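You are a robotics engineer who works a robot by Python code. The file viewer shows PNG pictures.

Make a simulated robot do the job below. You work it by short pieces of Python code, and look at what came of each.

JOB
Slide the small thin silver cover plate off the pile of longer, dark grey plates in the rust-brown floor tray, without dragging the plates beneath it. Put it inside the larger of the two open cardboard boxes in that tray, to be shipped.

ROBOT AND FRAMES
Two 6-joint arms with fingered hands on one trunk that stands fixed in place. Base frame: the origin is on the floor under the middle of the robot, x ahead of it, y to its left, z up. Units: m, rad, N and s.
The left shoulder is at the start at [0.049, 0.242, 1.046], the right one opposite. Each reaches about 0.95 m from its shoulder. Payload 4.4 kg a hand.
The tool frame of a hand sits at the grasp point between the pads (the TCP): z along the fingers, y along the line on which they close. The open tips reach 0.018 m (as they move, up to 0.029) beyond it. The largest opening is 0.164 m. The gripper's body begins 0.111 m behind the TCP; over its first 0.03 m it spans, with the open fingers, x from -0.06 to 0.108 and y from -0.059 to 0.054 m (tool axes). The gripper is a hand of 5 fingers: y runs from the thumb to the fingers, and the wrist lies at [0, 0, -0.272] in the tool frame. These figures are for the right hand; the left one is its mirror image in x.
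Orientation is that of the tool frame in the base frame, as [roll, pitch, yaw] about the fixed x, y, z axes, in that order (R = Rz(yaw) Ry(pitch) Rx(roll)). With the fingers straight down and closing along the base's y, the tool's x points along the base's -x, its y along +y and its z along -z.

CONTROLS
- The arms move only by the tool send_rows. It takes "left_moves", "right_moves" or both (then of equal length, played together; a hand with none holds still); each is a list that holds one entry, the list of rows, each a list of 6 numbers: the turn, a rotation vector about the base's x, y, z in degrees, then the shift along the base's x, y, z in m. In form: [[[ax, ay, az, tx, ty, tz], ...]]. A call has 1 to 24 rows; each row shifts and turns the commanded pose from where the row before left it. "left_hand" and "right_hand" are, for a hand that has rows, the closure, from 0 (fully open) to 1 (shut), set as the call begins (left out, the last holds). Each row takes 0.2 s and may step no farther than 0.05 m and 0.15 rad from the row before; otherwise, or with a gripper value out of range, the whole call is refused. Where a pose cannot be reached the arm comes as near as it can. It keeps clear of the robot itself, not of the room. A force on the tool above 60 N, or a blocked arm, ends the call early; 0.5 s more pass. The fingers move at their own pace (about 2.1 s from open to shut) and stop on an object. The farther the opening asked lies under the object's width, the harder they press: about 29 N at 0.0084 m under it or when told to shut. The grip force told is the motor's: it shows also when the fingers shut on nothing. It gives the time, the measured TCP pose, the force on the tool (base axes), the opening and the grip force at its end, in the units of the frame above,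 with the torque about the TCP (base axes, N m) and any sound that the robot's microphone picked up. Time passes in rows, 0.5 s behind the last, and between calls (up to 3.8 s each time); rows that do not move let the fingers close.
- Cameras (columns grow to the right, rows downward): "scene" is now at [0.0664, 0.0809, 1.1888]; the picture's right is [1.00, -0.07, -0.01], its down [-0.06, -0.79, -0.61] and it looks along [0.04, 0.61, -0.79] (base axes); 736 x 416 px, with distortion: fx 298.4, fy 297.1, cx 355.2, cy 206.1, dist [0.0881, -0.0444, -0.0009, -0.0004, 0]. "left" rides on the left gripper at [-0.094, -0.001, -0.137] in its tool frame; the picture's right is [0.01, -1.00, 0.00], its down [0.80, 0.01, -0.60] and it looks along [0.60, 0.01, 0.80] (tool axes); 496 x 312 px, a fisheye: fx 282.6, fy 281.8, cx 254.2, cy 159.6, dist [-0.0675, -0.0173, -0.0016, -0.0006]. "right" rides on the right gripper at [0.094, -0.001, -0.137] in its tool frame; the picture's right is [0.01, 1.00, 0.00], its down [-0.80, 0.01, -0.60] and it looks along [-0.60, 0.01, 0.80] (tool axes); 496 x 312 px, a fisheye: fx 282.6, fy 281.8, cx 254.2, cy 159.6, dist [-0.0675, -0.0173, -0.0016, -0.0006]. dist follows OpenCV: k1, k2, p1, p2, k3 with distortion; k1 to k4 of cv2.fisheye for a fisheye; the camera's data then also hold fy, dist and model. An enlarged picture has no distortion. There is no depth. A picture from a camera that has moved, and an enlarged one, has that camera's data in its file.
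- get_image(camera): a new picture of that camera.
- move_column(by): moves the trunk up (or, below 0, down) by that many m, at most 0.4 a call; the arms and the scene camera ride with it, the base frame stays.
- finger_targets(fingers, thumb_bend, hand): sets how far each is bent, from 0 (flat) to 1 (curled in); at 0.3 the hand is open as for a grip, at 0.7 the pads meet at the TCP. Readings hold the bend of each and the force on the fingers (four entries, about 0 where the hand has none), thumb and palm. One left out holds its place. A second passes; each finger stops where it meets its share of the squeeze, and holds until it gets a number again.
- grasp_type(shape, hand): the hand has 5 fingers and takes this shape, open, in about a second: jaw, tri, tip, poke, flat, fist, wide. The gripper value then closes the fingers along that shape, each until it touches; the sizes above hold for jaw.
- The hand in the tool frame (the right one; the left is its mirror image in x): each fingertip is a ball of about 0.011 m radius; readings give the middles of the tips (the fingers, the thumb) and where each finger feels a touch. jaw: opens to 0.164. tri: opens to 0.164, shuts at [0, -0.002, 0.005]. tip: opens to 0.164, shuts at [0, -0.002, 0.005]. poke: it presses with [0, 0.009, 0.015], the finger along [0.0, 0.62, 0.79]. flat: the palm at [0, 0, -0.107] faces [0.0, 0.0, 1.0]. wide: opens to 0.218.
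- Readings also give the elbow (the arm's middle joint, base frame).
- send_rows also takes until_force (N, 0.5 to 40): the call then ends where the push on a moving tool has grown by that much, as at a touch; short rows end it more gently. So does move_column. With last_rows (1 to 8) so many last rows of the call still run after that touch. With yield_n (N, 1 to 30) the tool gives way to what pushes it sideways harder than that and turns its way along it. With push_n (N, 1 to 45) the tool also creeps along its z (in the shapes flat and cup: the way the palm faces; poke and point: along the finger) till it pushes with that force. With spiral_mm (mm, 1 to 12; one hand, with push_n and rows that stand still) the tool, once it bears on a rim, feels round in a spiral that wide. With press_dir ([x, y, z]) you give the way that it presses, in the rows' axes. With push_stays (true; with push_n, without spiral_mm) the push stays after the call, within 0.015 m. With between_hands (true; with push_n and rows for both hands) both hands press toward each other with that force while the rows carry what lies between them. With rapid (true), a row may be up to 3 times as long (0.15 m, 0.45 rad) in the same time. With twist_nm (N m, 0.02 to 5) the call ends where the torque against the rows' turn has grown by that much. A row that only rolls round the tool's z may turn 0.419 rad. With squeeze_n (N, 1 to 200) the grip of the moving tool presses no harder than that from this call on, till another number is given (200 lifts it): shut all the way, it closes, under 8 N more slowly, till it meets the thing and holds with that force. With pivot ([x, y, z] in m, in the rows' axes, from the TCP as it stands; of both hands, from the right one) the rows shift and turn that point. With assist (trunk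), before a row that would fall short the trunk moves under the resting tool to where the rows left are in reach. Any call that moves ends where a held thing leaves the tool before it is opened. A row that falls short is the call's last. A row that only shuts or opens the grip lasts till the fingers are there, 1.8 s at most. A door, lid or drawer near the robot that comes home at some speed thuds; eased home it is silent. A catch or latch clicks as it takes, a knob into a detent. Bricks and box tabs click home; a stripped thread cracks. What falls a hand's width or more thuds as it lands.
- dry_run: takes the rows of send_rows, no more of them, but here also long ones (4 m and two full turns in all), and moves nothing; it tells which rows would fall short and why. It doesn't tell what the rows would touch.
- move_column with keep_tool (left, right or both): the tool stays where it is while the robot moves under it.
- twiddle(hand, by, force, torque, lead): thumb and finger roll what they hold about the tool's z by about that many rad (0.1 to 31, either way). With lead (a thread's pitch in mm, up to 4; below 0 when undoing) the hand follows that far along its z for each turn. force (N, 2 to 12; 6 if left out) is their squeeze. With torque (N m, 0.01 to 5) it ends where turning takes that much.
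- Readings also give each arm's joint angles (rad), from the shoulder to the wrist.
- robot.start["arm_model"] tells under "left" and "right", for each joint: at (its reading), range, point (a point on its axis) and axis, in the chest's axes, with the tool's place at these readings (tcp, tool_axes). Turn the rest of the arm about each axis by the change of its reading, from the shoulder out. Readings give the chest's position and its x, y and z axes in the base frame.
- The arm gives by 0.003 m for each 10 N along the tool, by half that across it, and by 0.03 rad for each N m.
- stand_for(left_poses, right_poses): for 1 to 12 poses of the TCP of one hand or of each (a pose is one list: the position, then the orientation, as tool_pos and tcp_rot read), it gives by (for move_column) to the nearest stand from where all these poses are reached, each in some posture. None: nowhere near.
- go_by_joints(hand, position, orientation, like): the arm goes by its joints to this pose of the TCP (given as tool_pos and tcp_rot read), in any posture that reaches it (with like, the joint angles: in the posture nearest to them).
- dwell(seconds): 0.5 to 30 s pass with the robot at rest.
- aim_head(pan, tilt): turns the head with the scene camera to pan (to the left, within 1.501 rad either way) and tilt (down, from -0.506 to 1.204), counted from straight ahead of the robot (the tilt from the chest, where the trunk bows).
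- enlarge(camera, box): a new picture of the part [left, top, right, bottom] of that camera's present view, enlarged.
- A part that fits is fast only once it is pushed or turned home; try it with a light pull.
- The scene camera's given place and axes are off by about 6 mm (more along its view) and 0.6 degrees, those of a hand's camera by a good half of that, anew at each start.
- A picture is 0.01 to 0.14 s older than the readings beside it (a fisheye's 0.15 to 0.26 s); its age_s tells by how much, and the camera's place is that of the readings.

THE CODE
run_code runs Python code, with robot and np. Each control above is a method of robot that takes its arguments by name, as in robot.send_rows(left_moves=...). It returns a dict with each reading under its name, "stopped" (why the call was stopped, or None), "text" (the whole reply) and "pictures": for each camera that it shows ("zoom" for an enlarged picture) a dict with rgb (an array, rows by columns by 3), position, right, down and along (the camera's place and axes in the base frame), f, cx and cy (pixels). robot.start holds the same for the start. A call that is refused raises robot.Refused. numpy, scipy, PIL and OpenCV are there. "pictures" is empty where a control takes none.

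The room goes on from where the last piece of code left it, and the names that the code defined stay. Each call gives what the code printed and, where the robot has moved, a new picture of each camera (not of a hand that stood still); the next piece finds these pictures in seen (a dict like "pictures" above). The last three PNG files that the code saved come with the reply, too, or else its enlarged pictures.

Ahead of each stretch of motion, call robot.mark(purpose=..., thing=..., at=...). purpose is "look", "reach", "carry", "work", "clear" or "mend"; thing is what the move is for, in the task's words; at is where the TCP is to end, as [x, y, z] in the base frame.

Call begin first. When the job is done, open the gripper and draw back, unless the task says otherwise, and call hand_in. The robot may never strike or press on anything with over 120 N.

Request:
begin()

```text
The code runs in /workdir/runs/start0.
t: 0.0
left_tool_pos: [0.3836, 0.4986, 0.7082]
left_tcp_rot: [-3.138, -0.003, -3.141]
left_wrist_force: [-0.1, 0.6, -0.9]
left_wrist_torque: [0.03, 0.0, 0.02]
left_finger_gap: 0.164
left_grasp_force: 0.0
left_shape: jaw
left_bend: [0.3, 0.3]
left_finger forces: [0.1, 0.1, 0.0, 0.0, 0.1, 0.0]
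left_fingertips: [[-0.0432, 0.093, 0.0063], [-0.0147, 0.092, 0.0061], [0.0132, 0.0926, 0.0058], [0.0424, 0.0924, 0.0056], [-0.0004, -0.0962, 0.0031]]
left_joint angles: [-0.086, 1.595, 0.0, 2.0, 1.511, -1.374, 1.983]
left_elbow: [0.0727, 0.5974, 1.0517]
right_tool_pos: [0.6621, -0.2413, 0.6798]
right_tcp_rot: [-3.14, -0.002, 3.141]
right_wrist_force: [0.7, 0.5, -0.7]
right_wrist_torque: [0.02, -0.01, -0.02]
right_finger_gap: 0.1639
right_grasp_force: 0.0
right_shape: jaw
right_bend: [0.3, 0.3]
right_finger forces: [0.0, 0.1, 0.1, 0.1, 0.0, 0.0]
right_fingertips: [[0.043, 0.0935, 0.0068], [0.014, 0.093, 0.0068], [-0.0146, 0.0928, 0.0068], [-0.0428, 0.0931, 0.0073], [0.0002, -0.0959, 0.0038]]
right_joint angles: [0.948, 0.291, 0.0, 1.21, 0.323, -2.005, -1.386]
right_elbow: [0.3502, -0.2912, 0.843]
trunk travel left (down, up): [-0.3, 0.442]
chest position: [0.0379, 0.0035, 1.0468]
chest axes: [[0.9922, -0.0003, -0.1248], [0.0, 1.0, -0.0024], [0.1248, 0.0024, 0.9922]]
head pan, tilt: [1.499, 0.915]
at 0 s; pictures: scene, right, left
```

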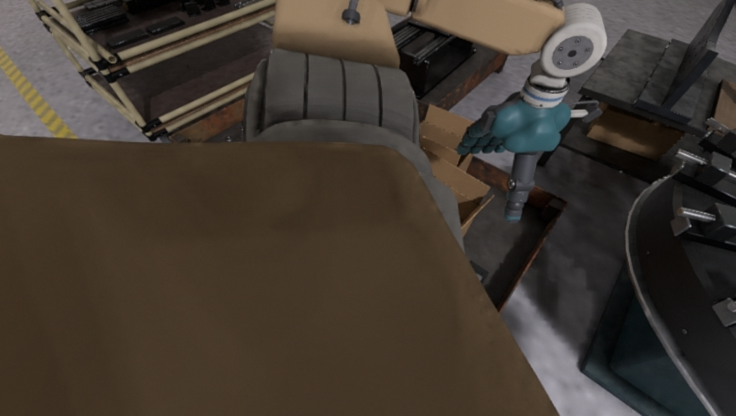

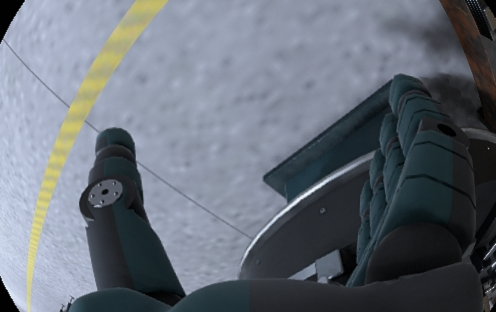

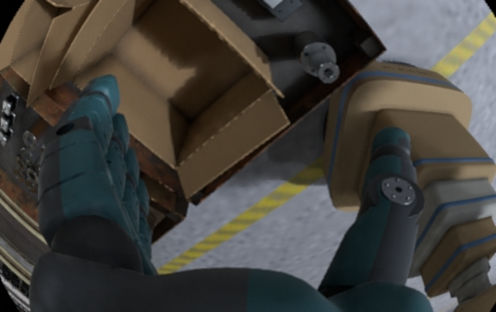

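```python
import json
s=robot.start
for k,v in s.items():
    if k=='pictures':
        for c,p in v.items():
            print(c,{a:(b if a!='rgb' else b.shape) for a,b in p.items()})
    elif k!='text':
        print(k,v)
from PIL import Image
for c in ['left','scene']:
    im=Image.fromarray(s['pictures'][c]['rgb']); im=im.resize((im.width*3 if c=='left' else im.width*2,im.height*3 if c=='left' else im.height*2),Image.LANCZOS); im.save(f'{c}0.png')
```

```text
stopped None
t 0.0
left_tool_pos [0.3836, 0.4986, 0.7082]
left_tcp_rot [-3.138, -0.003, -3.141]
left_wrist_force [-0.1, 0.6, -0.9]
left_wrist_torque [0.03, 0.0, 0.02]
left_finger_gap 0.164
left_grasp_force 0.0
left_shape jaw
left_bend [0.3, 0.3]
left_finger forces [0.1, 0.1, 0.0, 0.0, 0.1, 0.0]
left_fingertips [[-0.0432, 0.093, 0.0063], [-0.0147, 0.092, 0.0061], [0.0132, 0.0926, 0.0058], [0.0424, 0.0924, 0.0056], [-0.0004, -0.0962, 0.0031]]
left_joint angles [-0.086, 1.595, 0.0, 2.0, 1.511, -1.374, 1.983]
left_elbow [0.0727, 0.5974, 1.0517]
right_tool_pos [0.6621, -0.2413, 0.6798]
right_tcp_rot [-3.14, -0.002, 3.141]
right_wrist_force [0.7, 0.5, -0.7]
right_wrist_torque [0.02, -0.01, -0.02]
right_finger_gap 0.1639
right_grasp_force 0.0
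right_shape jaw
right_bend [0.3, 0.3]
right_finger forces [0.0, 0.1, 0.1, 0.1, 0.0, 0.0]
right_fingertips [[0.043, 0.0935, 0.0068], [0.014, 0.093, 0.0068], [-0.0146, 0.0928, 0.0068], [-0.0428, 0.0931, 0.0073], [0.0002, -0.0959, 0.0038]]
right_joint angles [0.948, 0.291, 0.0, 1.21, 0.323, -2.005, -1.386]
right_elbow [0.3502, -0.2912, 0.843]
trunk travel left (down, up) [-0.3, 0.442]
chest position [0.0379, 0.0035, 1.0468]
chest axes [[0.9922, -0.0003, -0.1248], [0.0, 1.0, -0.0024], [0.1248, 0.0024, 0.9922]]
head pan, tilt [1.499, 0.915]
scene {'position': array([0.0664, 0.0809, 1.1888]), 'right': array([ 0.9975, -0.0707, -0.0064]), 'down': array([-0.0601, -0.7921, -0.6075]), 'along': array([ 0.0379,  0.6063, -0.7943]), 'f': 298.4, 'cx': 355.2, 'cy': 206.1, 'fy': 297.1, 'dist': array([ 0.0881, -0.0444, -0.0009, -0.0004,  0.    ]), 'model': 'radial', 'age_s': 0.039, 'rgb': (416, 736, 3)}
right {'position': array([ 0.5669, -0.2432,  0.817 ]), 'right': array([-0.0128,  0.9999, -0.0025]), 'down': array([0.8002, 0.0118, 0.5997]), 'along': array([ 0.5996,  0.0056, -0.8003]), 'f': 282.6, 'cx': 254.2, 'cy': 159.6, 'fy': 281.8, 'dist': array([-0.0675, -0.0173, -0.0016, -0.0006]), 'model': 'fisheye', 'age_s': 0.223, 'rgb': (312, 496, 3)}
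left {'position': array([0.4783, 0.4967, 0.8455]), 'right': array([-1.280e-02, -9.999e-01,  9.000e-04]), 'down': array([-0.7987,  0.0107,  0.6016]), 'along': array([-0.6016,  0.0069, -0.7987]), 'f': 282.6, 'cx': 254.2, 'cy': 159.6, 'fy': 281.8, 'dist': array([-0.0675, -0.0173, -0.0016, -0.0006]), 'model': 'fisheye', 'age_s': 0.222, 'rgb': (312, 496, 3)}
arm_model {'left': {'at': [-0.08622, 1.59593, 0.0, 1.9998, 1.51058, -1.3727, 1.98217], 'range': [[-1.15192, 2.96706], [-0.40143, 2.56563], [0.0, 0.0], [0.03491, 2.51327], [-2.86234, 2.86234], [-2.00713, 2.00713], [-3.00197, 3.00197]], 'point': [[0.013, 0.1679, 0.0009], [0.0111, 0.2398, 0.0012], [0.0086, 0.3458, 0.0042], [0.0334, 0.594, 0.0089], [0.1412, 0.5814, 0.0003], [0.3446, 0.4944, -0.0176], [0.3517, 0.4945, -0.0722]], 'axis': [[0.0022, -0.9546, -0.2978], [0.9968, 0.0259, -0.0757], [0.0, 0.0, 0.0], [-0.0764, 0.0265, -0.9967], [-0.9164, 0.392, 0.0806], [-0.3968, -0.9163, -0.0543], [-0.1287, -0.0031, 0.9917]], 'slides': [False, False, False, False, False, False, False], 'tcp': [0.3797, 0.4952, -0.2873], 'tool_axes': [[-0.9917, 0.0007, -0.1287], [0.0003, 1.0, 0.0031], [0.1287, 0.0031, -0.9917]]}, 'right': {'at': [0.94824, 0.2913, 0.0, 1.20899, 0.32358, -2.00486, -1.38632], 'range': [[-1.15192, 2.96706], [-0.40143, 2.56563], [0.0, 0.0], [0.03491, 2.51327], [-2.86234, 2.86234], [-2.00713, 2.00713], [-3.00197, 3.00197]], 'point': [[0.0131, -0.173, 0.0001], [0.0303, -0.2423, 0.0085], [0.1169, -0.2596, -0.0503], [0.3367, -0.2924, -0.1635], [0.4406, -0.2824, -0.1323], [0.6246, -0.2457, -0.0138], [0.6318, -0.2455, -0.0684]], 'axis': [[-0.0017, -0.956, 0.2932], [-0.5779, -0.2384, -0.7805], [0.0, 0.0, 0.0], [0.0054, -0.9575, 0.2884], [0.8294, 0.1654, 0.5336], [0.1827, -0.9829, 0.0207], [0.1303, 0.0033, -0.9915]], 'slides': [False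, False, False, False, False, False, False], 'tcp': [0.6601, -0.2448, -0.2835], 'tool_axes': [[-0.9915, -0.0004, -0.1303], [-0.0008, 1.0, 0.0033], [0.1303, 0.0033, -0.9915]]}}
at 0 s; pictures: left0.png, scene0.png
```

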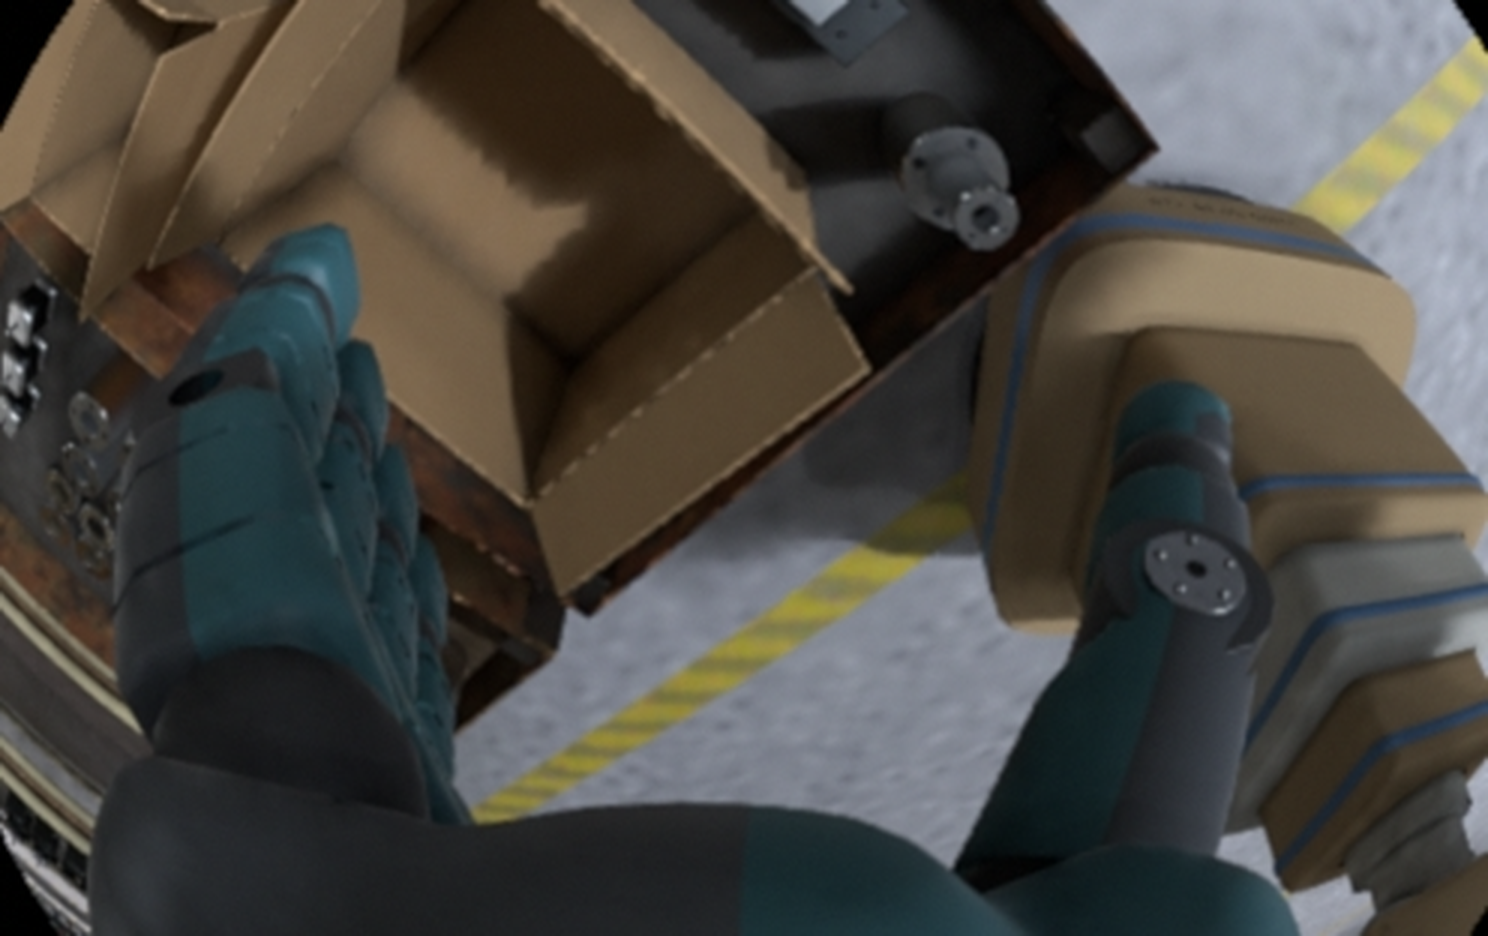

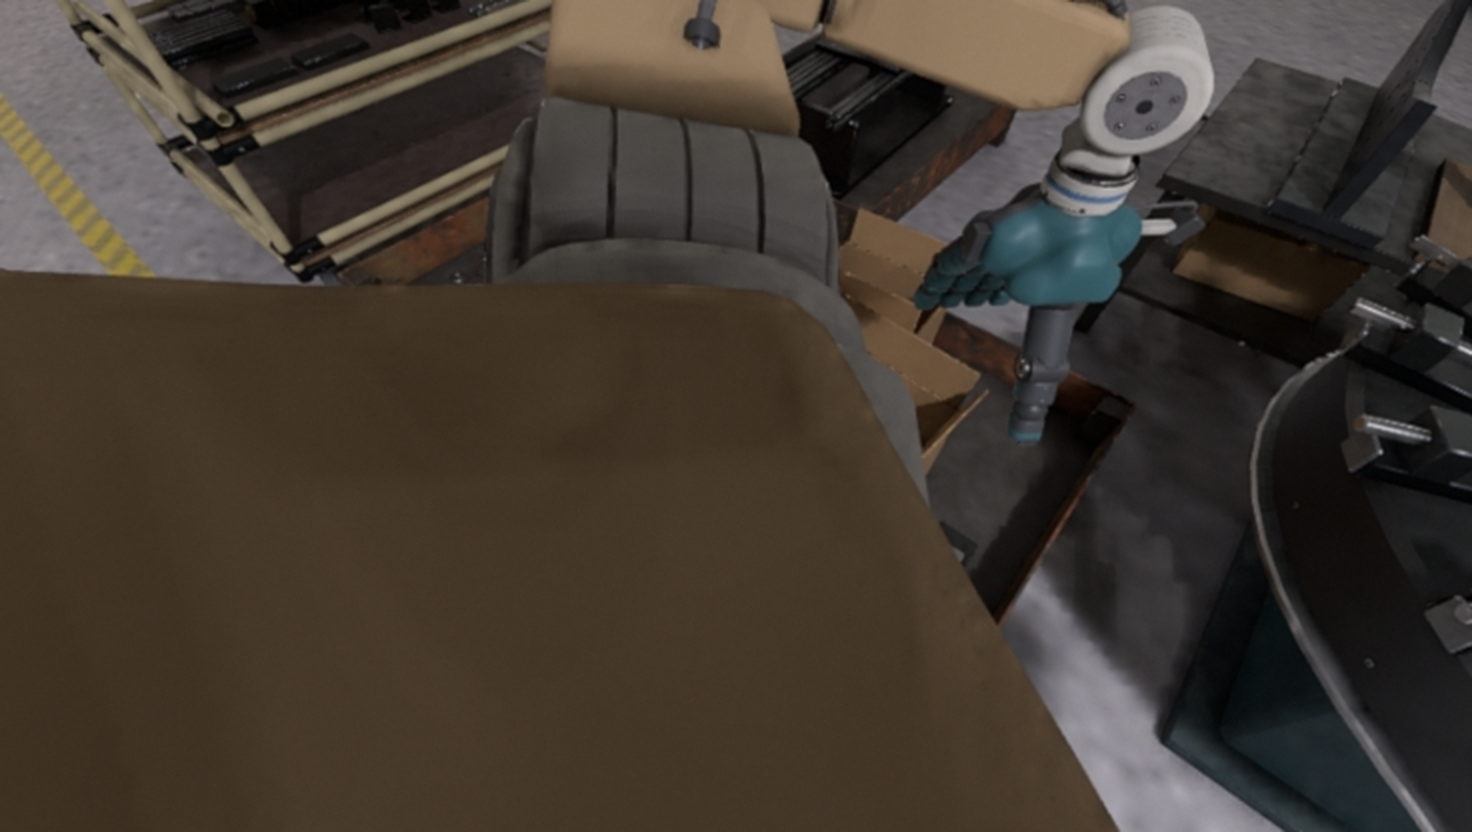

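```python
import cv2
from scipy.spatial.transform import Rotation as Rot
def ray(p,u,v):
    K=np.array([[p['f'],0,p['cx']],[0,p.get('fy',p['f']),p['cy']],[0,0,1.]])
    pts=np.array([[[u,v]]],float)
    m=p.get('model')
    if m=='fisheye': n=cv2.fisheye.undistortPoints(pts,K,np.array(p['dist'],float))[0,0]
    elif m=='radial': n=cv2.undistortPoints(pts,K,np.array(p['dist'],float))[0,0]
    else: n=np.array([(u-p['cx'])/p['f'],(v-p['cy'])/p.get('fy',p['f'])])
    d=n[0]*np.array(p['right'])+n[1]*np.array(p['down'])+np.array(p['along'])
    return np.array(p['position']),d/np.linalg.norm(d)
def onz(p,u,v,z):
    o,d=ray(p,u,v); return o+d*(z-o[2])/d[2]
def proj(p,X):
    X=np.atleast_2d(np.array(X,float))-np.array(p['position'])
    c=np.stack([X@np.array(p['right']),X@np.array(p['down']),X@np.array(p['along'])],1)
    K=np.array([[p['f'],0,p['cx']],[0,p.get('fy',p['f']),p['cy']],[0,0,1.]])
    m=p.get('model')
    if m=='fisheye': return cv2.fisheye.projectPoints(c[None],np.zeros(3),np.zeros(3),K,np.array(p['dist'],float))[0][0]
    D=np.array(p['dist'],float) if m=='radial' else np.zeros(5)
    return cv2.projectPoints(c,np.zeros(3),np.zeros(3),K,D)[0][:,0]
def tri(obs):
    A=np.zeros((3,3));b=np.zeros(3)
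    for p,u,v in obs:
        o,d=ray(p,u,v);M=np.eye(3)-np.outer(d,d);A+=M;b+=M@o
    X=np.linalg.solve(A,b)
    return X,[float(np.linalg.norm(np.cross(X-ray(p,u,v)[0],ray(p,u,v)[1]))) for p,u,v in obs]
def save(p,name,k=2):
    im=Image.fromarray(p['rgb']); im.resize((int(im.width*k),int(im.height*k)),Image.LANCZOS).save(name)
P0=s['pictures']
print(onz(P0['left'],275,3,0.15),onz(P0['left'],385,50,0.2),onz(P0['scene'],566,202,0.2))
robot.mark(purpose='look',thing='rust-brown floor tray',at=s['left_tool_pos'])
r=robot.aim_head(pan=0.85,tilt=1.0)
print(r['text'])
```

```text
[0.42537166 0.44682759 0.15      ] [0.33441289 0.16826174 0.2       ] [0.9695409  0.79126652 0.2       ]
t: 1.4
left_tool_pos: [0.3831, 0.4983, 0.7083]
left_tcp_rot: [-3.137, -0.006, -3.141]
left_wrist_force: [0.4, -1.0, -0.2]
left_wrist_torque: [0.03, 0.0, -0.04]
left_finger_gap: 0.164
left_grasp_force: 0.0
left_shape: jaw
left_bend: [0.3, 0.3]
left_finger forces: [0.0, 0.0, 0.1, 0.1, 0.0, 0.0]
left_fingertips: [[-0.0432, 0.093, 0.0063], [-0.0147, 0.092, 0.0061], [0.0132, 0.0926, 0.0058], [0.0424, 0.0924, 0.0056], [-0.0004, -0.0962, 0.0031]]
left_joint angles: [-0.087, 1.597, 0.0, 2.0, 1.513, -1.374, 1.981]
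left_elbow: [0.0727, 0.5974, 1.0517]
right_tool_pos: [0.6621, -0.2416, 0.6798]
right_tcp_rot: [-3.138, -0.002, 3.141]
right_wrist_force: [-0.1, -0.8, -0.1]
right_wrist_torque: [0.0, 0.02, 0.01]
right_finger_gap: 0.1639
right_grasp_force: 0.1
right_shape: jaw
right_bend: [0.3, 0.3]
right_finger forces: [0.0, 0.0, 0.0, 0.0, 0.1, 0.0]
right_fingertips: [[0.043, 0.0935, 0.0068], [0.014, 0.093, 0.0068], [-0.0146, 0.0928, 0.0068], [-0.0428, 0.0931, 0.0073], [0.0002, -0.0959, 0.0038]]
right_joint angles: [0.949, 0.291, 0.0, 1.208, 0.323, -2.005, -1.388]
right_elbow: [0.3501, -0.2896, 0.8434]
trunk travel left (down, up): [-0.3, 0.442]
chest position: [0.038, 0.0035, 1.0468]
chest axes: [[0.9922, -0.0003, -0.1248], [0.0, 1.0, -0.0024], [0.1248, 0.0024, 0.9922]]
head pan, tilt: [0.85, 1.002]
at 1 s; pictures: scene
```

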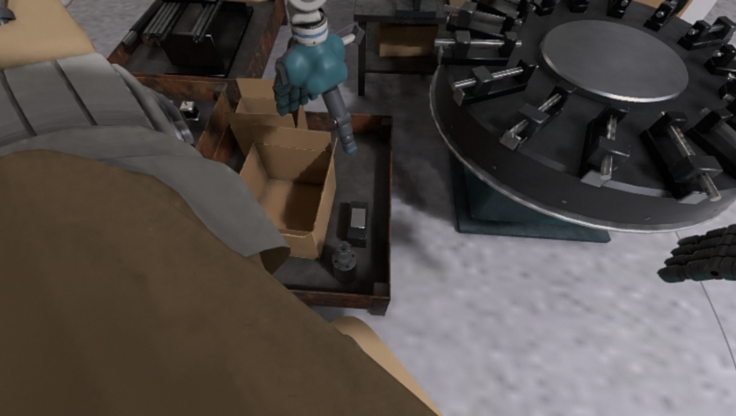

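```python
S1=seen['scene']
print({a:b for a,b in S1.items() if a!='rgb'})
z1=robot.enlarge(camera='scene',box=[318,185,398,285])['pictures']['zoom']
z2=robot.enlarge(camera='scene',box=[190,60,420,330])['pictures']['zoom']
z3=robot.enlarge(camera='left',box=[220,0,380,100])['pictures']['zoom']
for z in (z1,z2,z3): print({a:(b if a!='rgb' else b.shape) for a,b in z.items()})
```

```text
{'position': array([0.1089, 0.0574, 1.1821]), 'right': array([ 0.7513, -0.6599, -0.0034]), 'down': array([-0.5594, -0.6341, -0.5339]), 'along': array([ 0.3502,  0.403 , -0.8455]), 'f': 298.4, 'cx': 355.2, 'cy': 206.1, 'fy': 297.1, 'dist': array([ 0.0881, -0.0444, -0.0009, -0.0004,  0.    ]), 'model': 'radial', 'age_s': 0.042}
{'position': array([0.1089, 0.0574, 1.1821]), 'right': array([ 0.7513, -0.6599, -0.0034]), 'down': array([-0.5594, -0.6341, -0.5339]), 'along': array([ 0.3502,  0.403 , -0.8455]), 'f': 1240.2, 'cx': 356.5, 'cy': 88.1, 'age_s': 0.042, 'rgb': (416, 736, 3)}
{'position': array([0.1089, 0.0574, 1.1821]), 'right': array([ 0.7513, -0.6599, -0.0034]), 'down': array([-0.5594, -0.6341, -0.5339]), 'along': array([ 0.3502,  0.403 , -0.8455]), 'f': 466.1, 'cx': 443.6, 'cy': 224.2, 'age_s': 0.042, 'rgb': (416, 736, 3)}
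{'position': array([0.4769, 0.4968, 0.845 ]), 'right': array([-0.0121, -0.9999,  0.0031]), 'down': array([-0.7979,  0.0115,  0.6027]), 'along': array([-0.6027,  0.0048, -0.798 ]), 'f': 687.7, 'cx': 97.1, 'cy': 575.8, 'age_s': 0.225, 'rgb': (496, 496, 3)}
at 1 s; pictures: 004_zoom.png, 005_zoom.png, 006_zoom.png
```

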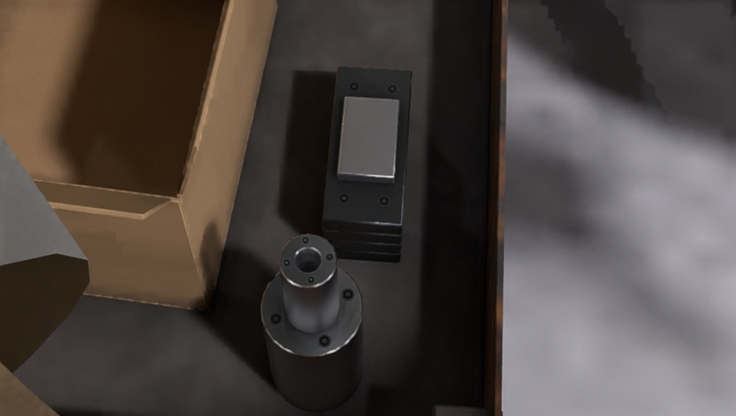

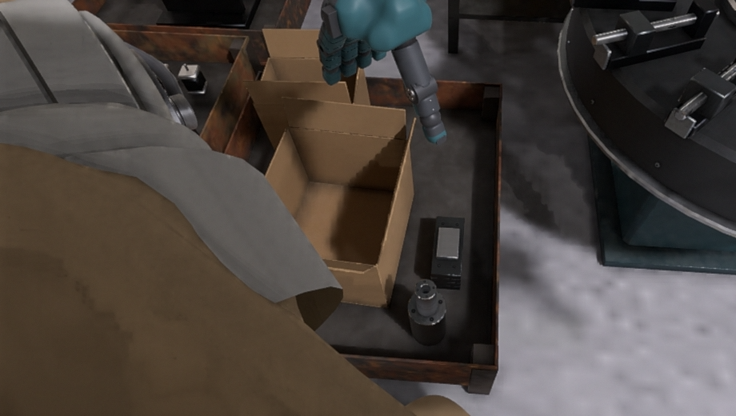

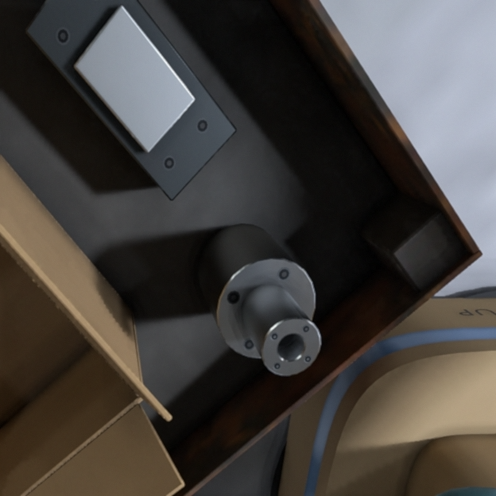

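```python
za=robot.enlarge(camera='scene',box=[333,195,383,255])['pictures']['zoom']
zb=robot.enlarge(camera='left',box=[235,-45,315,35])['pictures']['zoom']
for z in (za,zb): print({a:(b if a!='rgb' else b.shape) for a,b in z.items()})
save(za,'za.png',2);save(zb,'zb.png',2)
```

```text
Traceback (most recent call last):
  File "code4", line 2, in <module>
    zb=robot.enlarge(camera='left',box=[235,-45,315,35])['pictures']['zoom']
       ~~~~~~~~~~~~~^^^^^^^^^^^^^^^^^^^^^^^^^^^^^^^^^^^^
Refused: -45 is not a number from 0 to 312
at 1 s; pictures: 007_zoom.png
```

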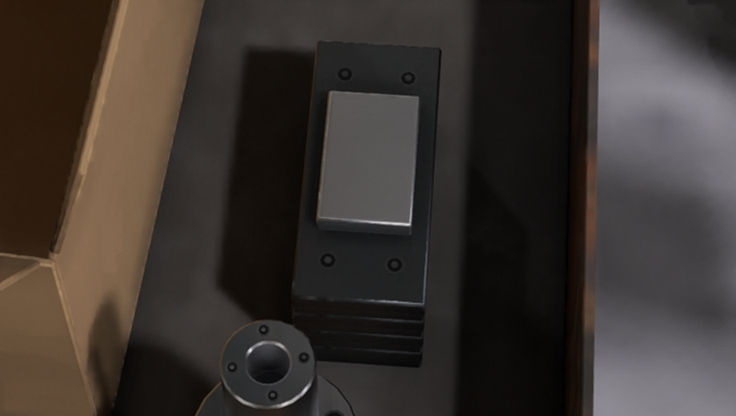

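```python
zb=robot.enlarge(camera='left',box=[225,0,325,4])['pictures']['zoom']
for z in (za,zb): print({a:(b if a!='rgb' else b.shape) for a,b in z.items()})
save(za,'za.png',2);save(zb,'zb.png',2);save(z3,'z3.png',2)
```

```text
{'position': array([0.1089, 0.0574, 1.1821]), 'right': array([ 0.7513, -0.6599, -0.0034]), 'down': array([-0.5594, -0.6341, -0.5339]), 'along': array([ 0.3502,  0.403 , -0.8455]), 'f': 2064.7, 'cx': 348.5, 'cy': 76.9, 'age_s': 0.042, 'rgb': (416, 736, 3)}
{'position': array([0.4769, 0.4968, 0.845 ]), 'right': array([-0.0121, -0.9999,  0.0031]), 'down': array([-0.7979,  0.0115,  0.6027]), 'along': array([-0.6027,  0.0048, -0.798 ]), 'f': 1178.3, 'cx': 141.9, 'cy': 1022.5, 'age_s': 0.225, 'rgb': (496, 496, 3)}
at 1 s; pictures: za.png, zb.png, z3.png
```

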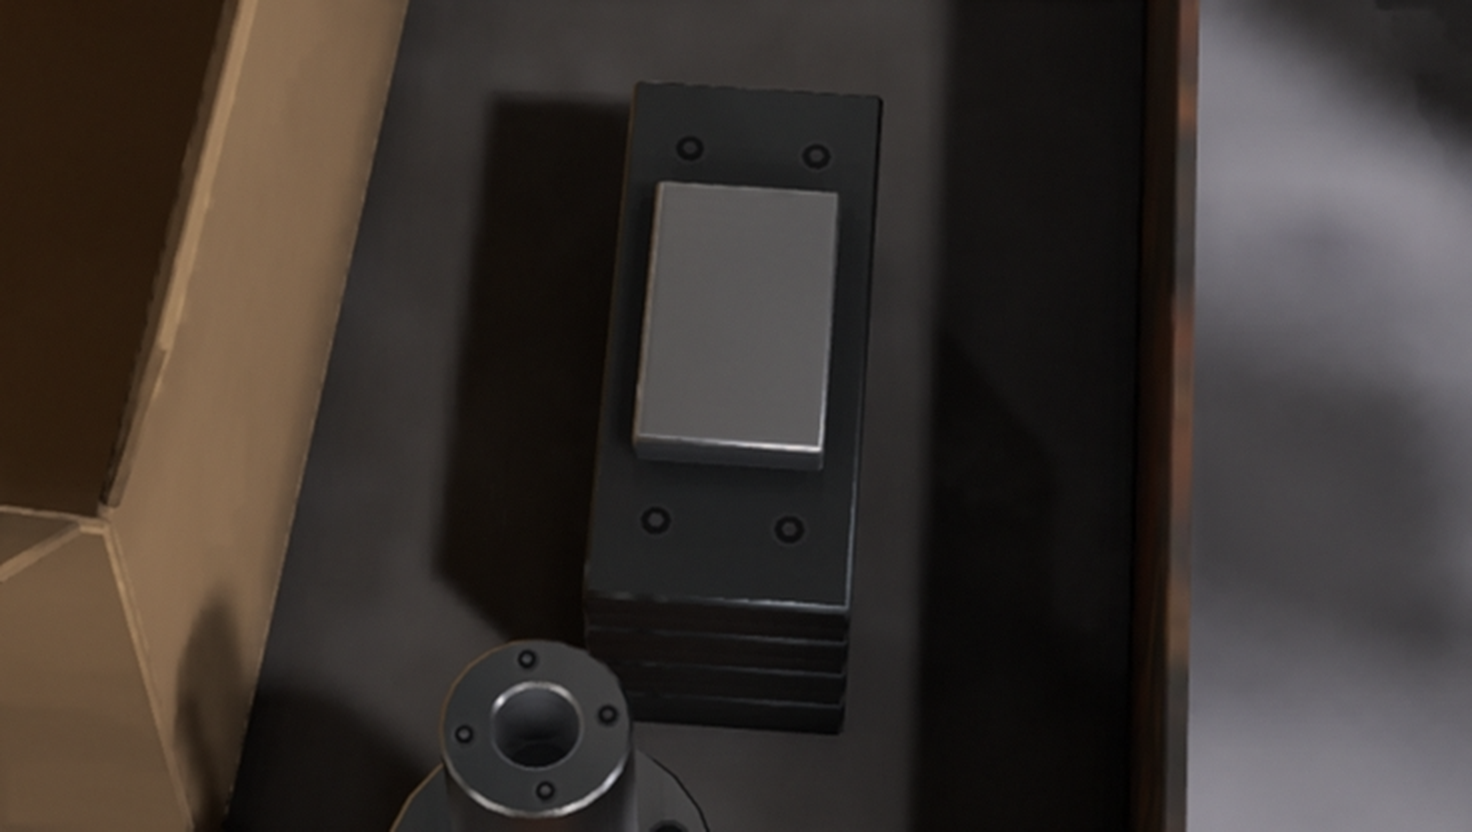

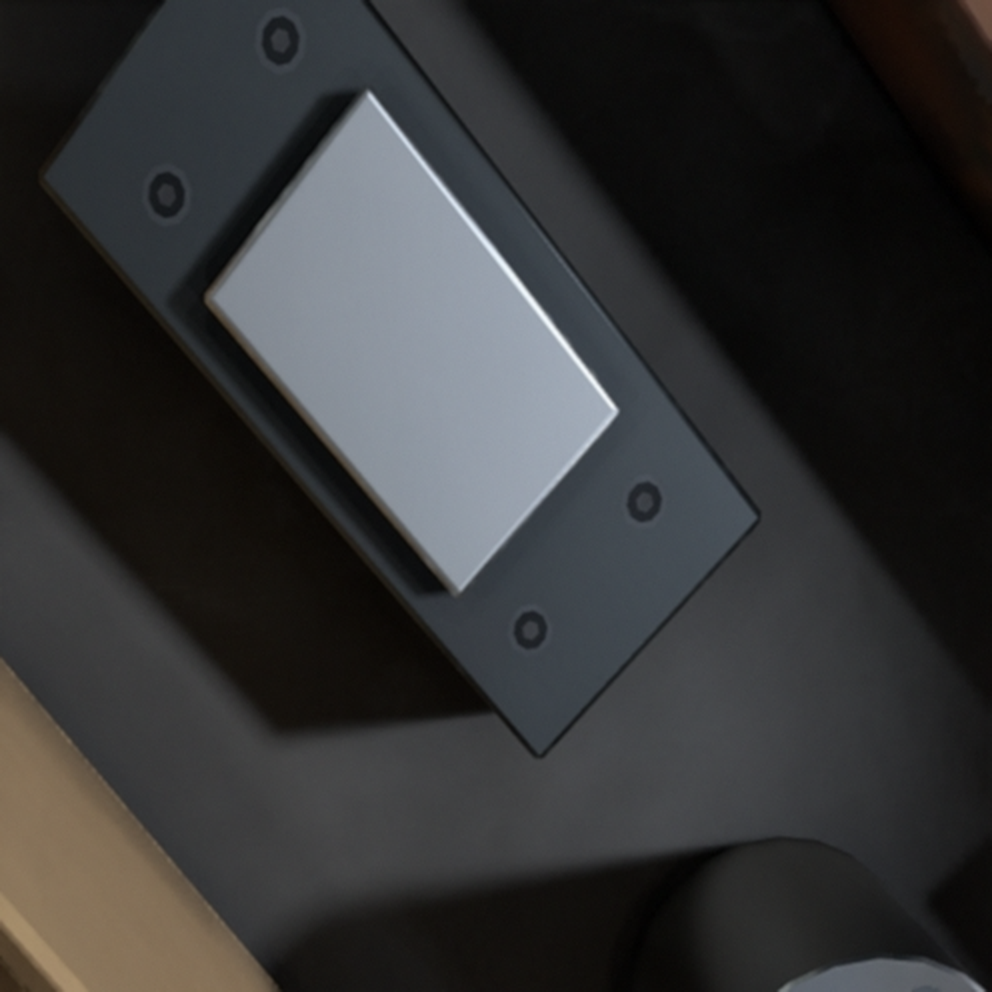

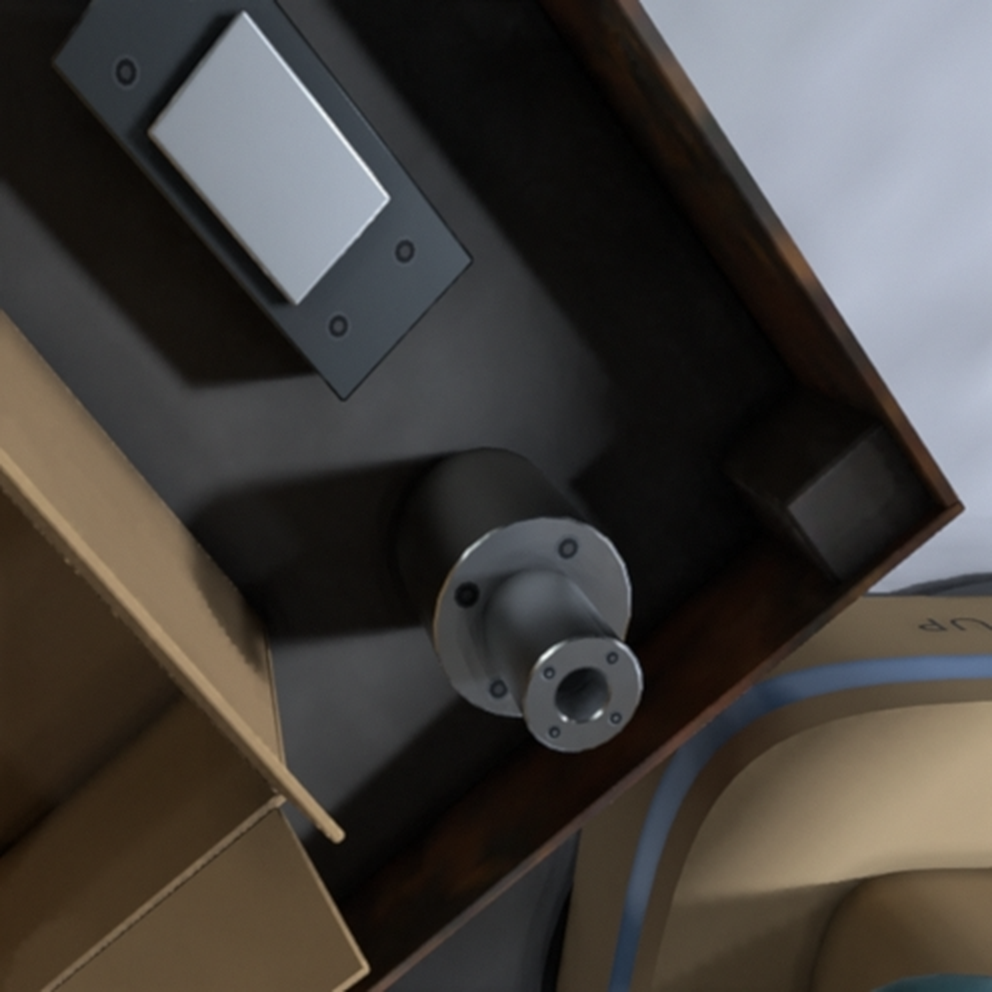

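```python
np.set_printoptions(precision=4,suppress=True)
h=lambda u,v,k=2:((u+.5)/k-.5,(v+.5)/k-.5)
pairs={'sFL':((658,183),(207,298)),'sFR':((838,194),(369,91)),'sNR':((823,450),(619,410)),'sNL':((636,438),(457,595)),
'hFL':((689,148),(167,194)),'hFR':((816,156),(280,40)),'hNR':((789,529),(644,501)),'hNL':((655,520),(530,629)),
'pFL':((636,82),(41,179)),'pNR':((848,607),(761,517)),'pNL':((586,594),(540,757))}
T={}
for k,(a,b) in pairs.items():
    X,e=tri([(za,*h(*a)),(zb,*h(*b))]);T[k]=X;print(k,X,np.round(e,4))
for a,b in [('sFL','sFR'),('sNL','sNR'),('sFL','sNL'),('sFR','sNR'),('pNL','pNR'),('pFL','pNL')]:
    d=T[a]-T[b];print(a,b,np.linalg.norm(d),np.degrees(np.arctan2(d[1],d[0])))
print('flange top',tri([(za,*h(537,727)),(z3,*h(583,694))]))
```

```text
sFL [0.4766 0.5064 0.2496] [0.0064 0.0064]
sFR [0.5097 0.4733 0.2478] [0.0075 0.0075]
sNR [0.4572 0.4204 0.2431] [0.007 0.007]
sNL [0.4237 0.4539 0.2449] [0.0062 0.0062]
hFL [0.4937 0.514  0.24  ] [0.0067 0.0067]
hFR [0.518  0.4906 0.2375] [0.0074 0.0074]
hNR [0.4398 0.4129 0.2323] [0.0063 0.0063]
hNL [0.4157 0.4369 0.2339] [0.0058 0.0058]
pFL [0.4963 0.539  0.2416] [0.0068 0.0068]
pNR [0.4365 0.3868 0.231 ] [0.0064 0.0064]
pNL [0.3897 0.4333 0.2318] [0.0055 0.0055]
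sFL sFR 0.046879804420968896 134.9737754490403
sNL sNR 0.04738195759802282 134.95332583416956
sFL sNL 0.07465309318717571 44.80846348327104
sFR sNR 0.07467351546815534 45.19324934127599
pNL pNR 0.0659833408542099 135.20743134863096
pFL pNL 0.15045633212834053 44.73916294325154
flange top (array([0.3196, 0.3606, 0.3732]), [0.004845124368835396, 0.004845124368835424])
at 1 s; pictures: none, as the robot has not moved
```

```python
zc=robot.enlarge(camera='scene',box=[215,110,365,270])['pictures']['zoom']
zd=robot.enlarge(camera='left',box=[60,0,310,210])['pictures']['zoom']
ze=robot.enlarge(camera='scene',box=[200,60,400,170])['pictures']['zoom']
save(zc,'zc.png',2);save(zd,'zd.png',2);save(ze,'ze.png',2)
```

```text
at 1 s; pictures: zc.png, zd.png, ze.png
```

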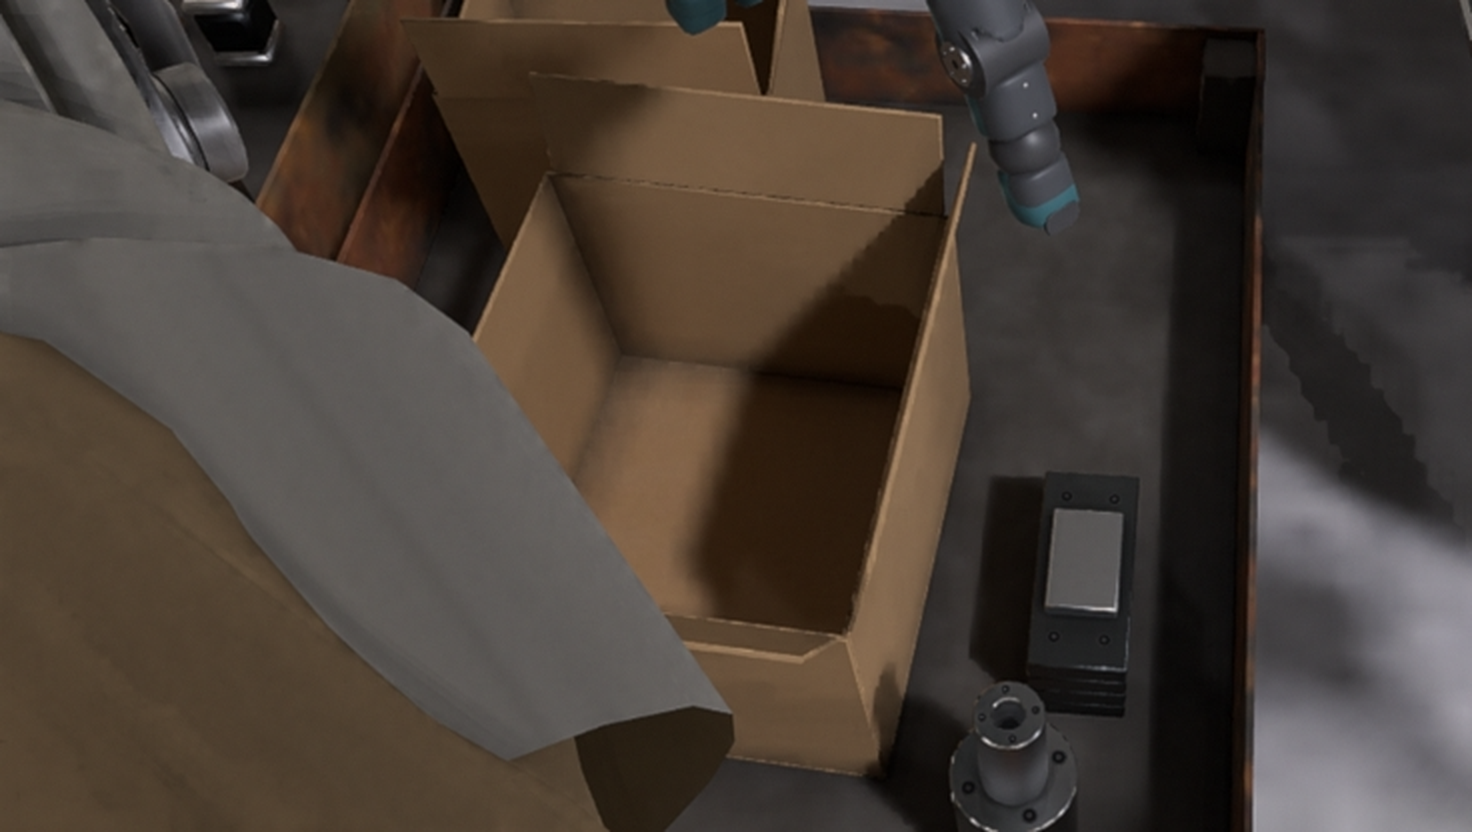

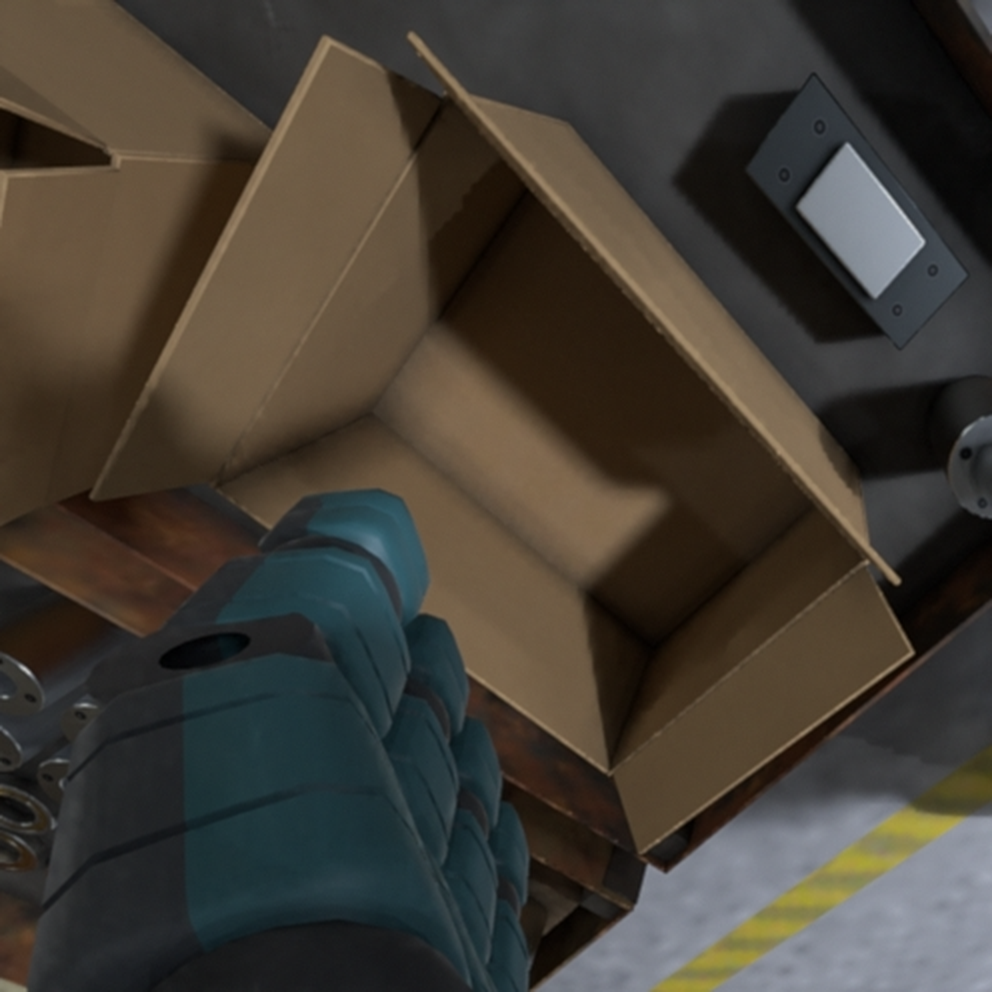

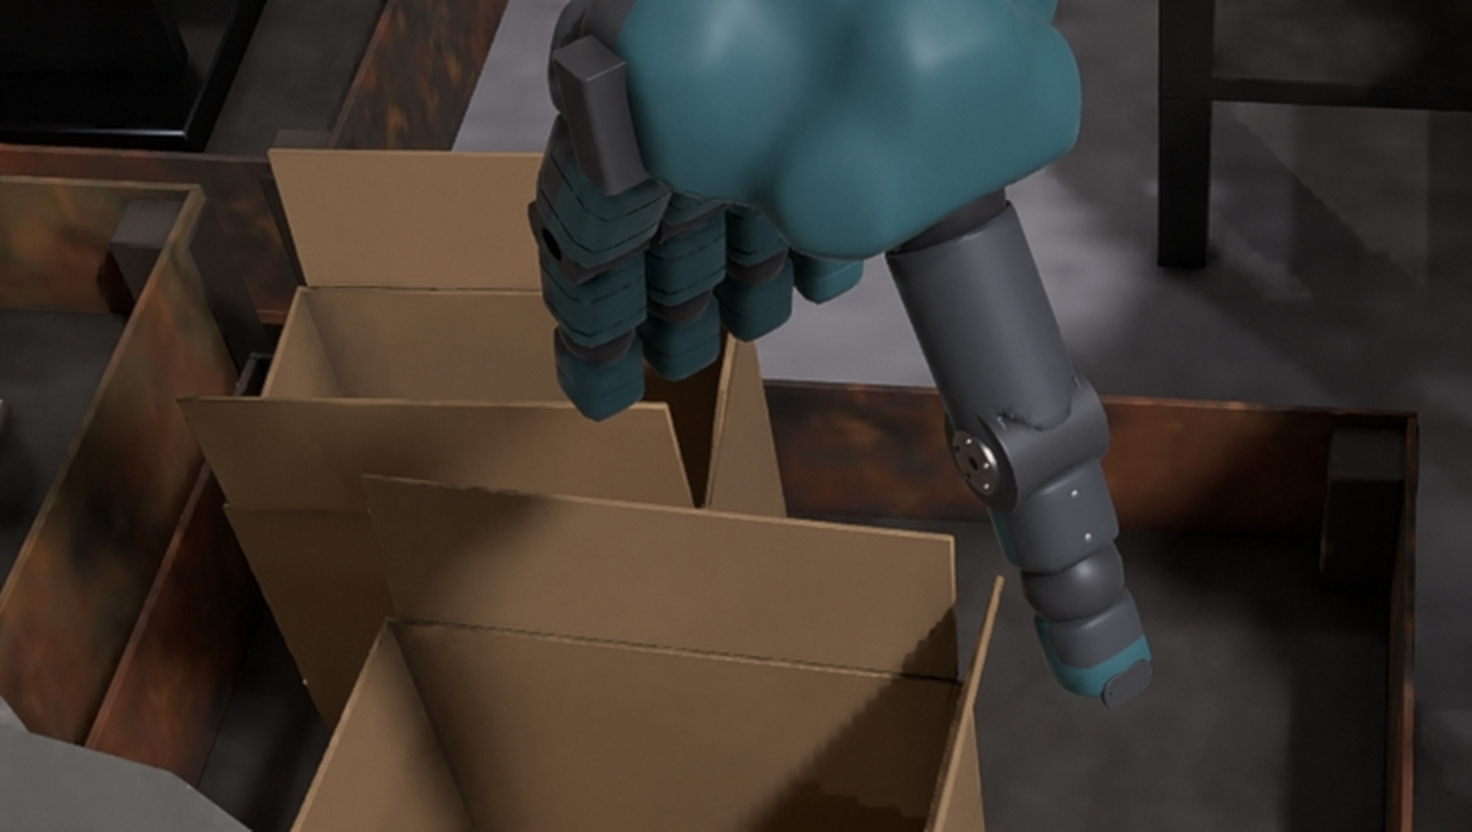

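```python
A=np.array([1,1,0])/2**.5;B=np.array([-1,1,0])/2**.5;Z=np.array([0,0,1.])
ab=lambda X:np.array([X@A,X@B,X[2]])
xyz=lambda a,b,z:a*A+b*B+z*Z
pp={'box rim FL':((551,174),(218,485)),'box rim FR':((947,215),(445,96)),'box rim NR':((847,637),(866,563)),
'far flap L':((531,74),(93,498)),'far flap R':((941,116),(327,38)),'right flap F':((974,144),(411,34)),'right flap N':((848,632),(898,583)),
'near flap R':((802,660),(913,654)),'floor FL':((622,355),(372,413)),'out floor FR':((970,398),(568,122)),
'small rim NR':((763,96),(116,160))}
for k,(a,b) in pp.items():
    X,e=tri([(zc,*h(*a)),(zd,*h(*b))]);T[k]=X;print(k,X,ab(X),np.round(e,4))
print('rim NL',ab(onz(zd,*h(611,773),T['box rim NR'][2])))
X,e=tri([(z2,497,366),(z3,*h(962,508))]);print('tray corner NR',X,ab(X),e)
print('tray FR',ab(onz(zc,*h(1262,31),X[2])),'side',ab(onz(zc,*h(1252,600),X[2])))
for k in ['sFL','sFR','sNR','sNL','pFL','pNL','pNR']:print(k,ab(T[k]))
print('flange',ab(np.array([0.3196, 0.3606, 0.3732])))
zr=T['box rim FL'][2]
for q in [(229,505),(303,288),(705,510),(740,335)]:print('small box',ab(onz(ze,*h(*q),T['small rim NR'][2])))
```

```text
box rim FL [0.3414 0.8643 0.3953] [0.8525 0.3698 0.3953] [0.003 0.003]
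box rim FR [0.5195 0.6631 0.395 ] [0.8362 0.1016 0.395 ] [0.0055 0.0055]
box rim NR [0.2812 0.4632 0.37  ] [0.5264 0.1287 0.37  ] [0.0052 0.0052]
far flap L [0.3569 0.8751 0.4672] [0.8712 0.3664 0.4672] [0.0039 0.0039]
far flap R [0.5284 0.6707 0.4746] [0.8479 0.1007 0.4746] [0.0052 0.0052]
right flap F [0.5303 0.6414 0.4702] [0.8285 0.0786 0.4702] [0.0058 0.0058]
right flap N [0.2785 0.4466 0.4023] [0.5128 0.1189 0.4023] [0.0019 0.0019]
near flap R [0.243  0.4366 0.4304] [0.4806 0.1369 0.4304] [0.0032 0.0032]
floor FL [0.3393 0.8666 0.1947] [0.8527 0.3729 0.1947] [0.0001 0.0001]
out floor FR [0.5245 0.6652 0.1768] [0.8413 0.0995 0.1768] [0.0059 0.0059]
small rim NR [0.4947 0.832  0.3962] [0.9382 0.2385 0.3962] [0.0008 0.0008]
rim NL [0.5453 0.4087 0.37  ]
tray corner NR [0.3507 0.1849 0.2492] [ 0.3787 -0.1173  0.2492] [0.0052806613445754436, 0.005280661344575424]
tray FR [ 1.1987 -0.1317  0.2492] side [ 0.6316 -0.1242  0.2492]
sFL [0.6951 0.0211 0.2496]
sFR [ 0.6951 -0.0258  0.2478]
sNR [ 0.6205 -0.026   0.2431]
sNL [0.6206 0.0213 0.2449]
pFL [0.7321 0.0301 0.2416]
pNL [0.5819 0.0308 0.2318]
pNR [ 0.5822 -0.0351  0.231 ]
flange [0.481  0.029  0.3732]
small box [0.927  0.4731 0.3962]
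small box [1.0923 0.4799 0.3962]
small box [0.938  0.2352 0.3962]
small box [1.0689 0.2386 0.3962]
at 1 s; pictures: none, as the robot has not moved
```

```python
def Rdown(yaw):  # yaw = turn from the start orientation, deg
    return Rot.from_euler('z',yaw,degrees=True)*Rot.from_matrix(np.diag([-1.,1,-1]))
def pose(p,R): return [float(x) for x in p]+[float(x) for x in R.as_euler('xyz')]
for yaw in (45,-135,-45,135):
    ps=[pose(xyz(0.658,-0.003,0.23),Rdown(yaw)),pose(xyz(0.78,-0.003,0.23),Rdown(yaw)),pose(xyz(0.69,0.25,0.18),Rdown(yaw)),pose(xyz(0.7,0.1,0.53),Rdown(yaw))]
    try:
        print(yaw,robot.stand_for(left_poses=ps)['text'], '|', robot.stand_for(left_poses=[ps[0]])['text'], '|',robot.stand_for(left_poses=[ps[1]])['text'], '|',robot.stand_for(left_poses=[ps[2]])['text'])
    except Exception as e: print(yaw,e)
zf=robot.enlarge(camera='scene',box=[400,0,736,300])['pictures']['zoom']
zg=robot.enlarge(camera='right',box=[200,50,496,312])['pictures']['zoom']
save(zf,'zf.png',2);save(zg,'zg.png',2)
```

```text
45 by: None | by: -0.2 | by: -0.3 | by: -0.3
-135 by: None | by: -0.2 | by: -0.3 | by: -0.3
-45 by: None | by: -0.2 | by: -0.3 | by: -0.3
135 by: None | by: -0.2 | by: -0.3 | by: -0.3
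at 1 s; pictures: scene, zf.png, zg.png
```

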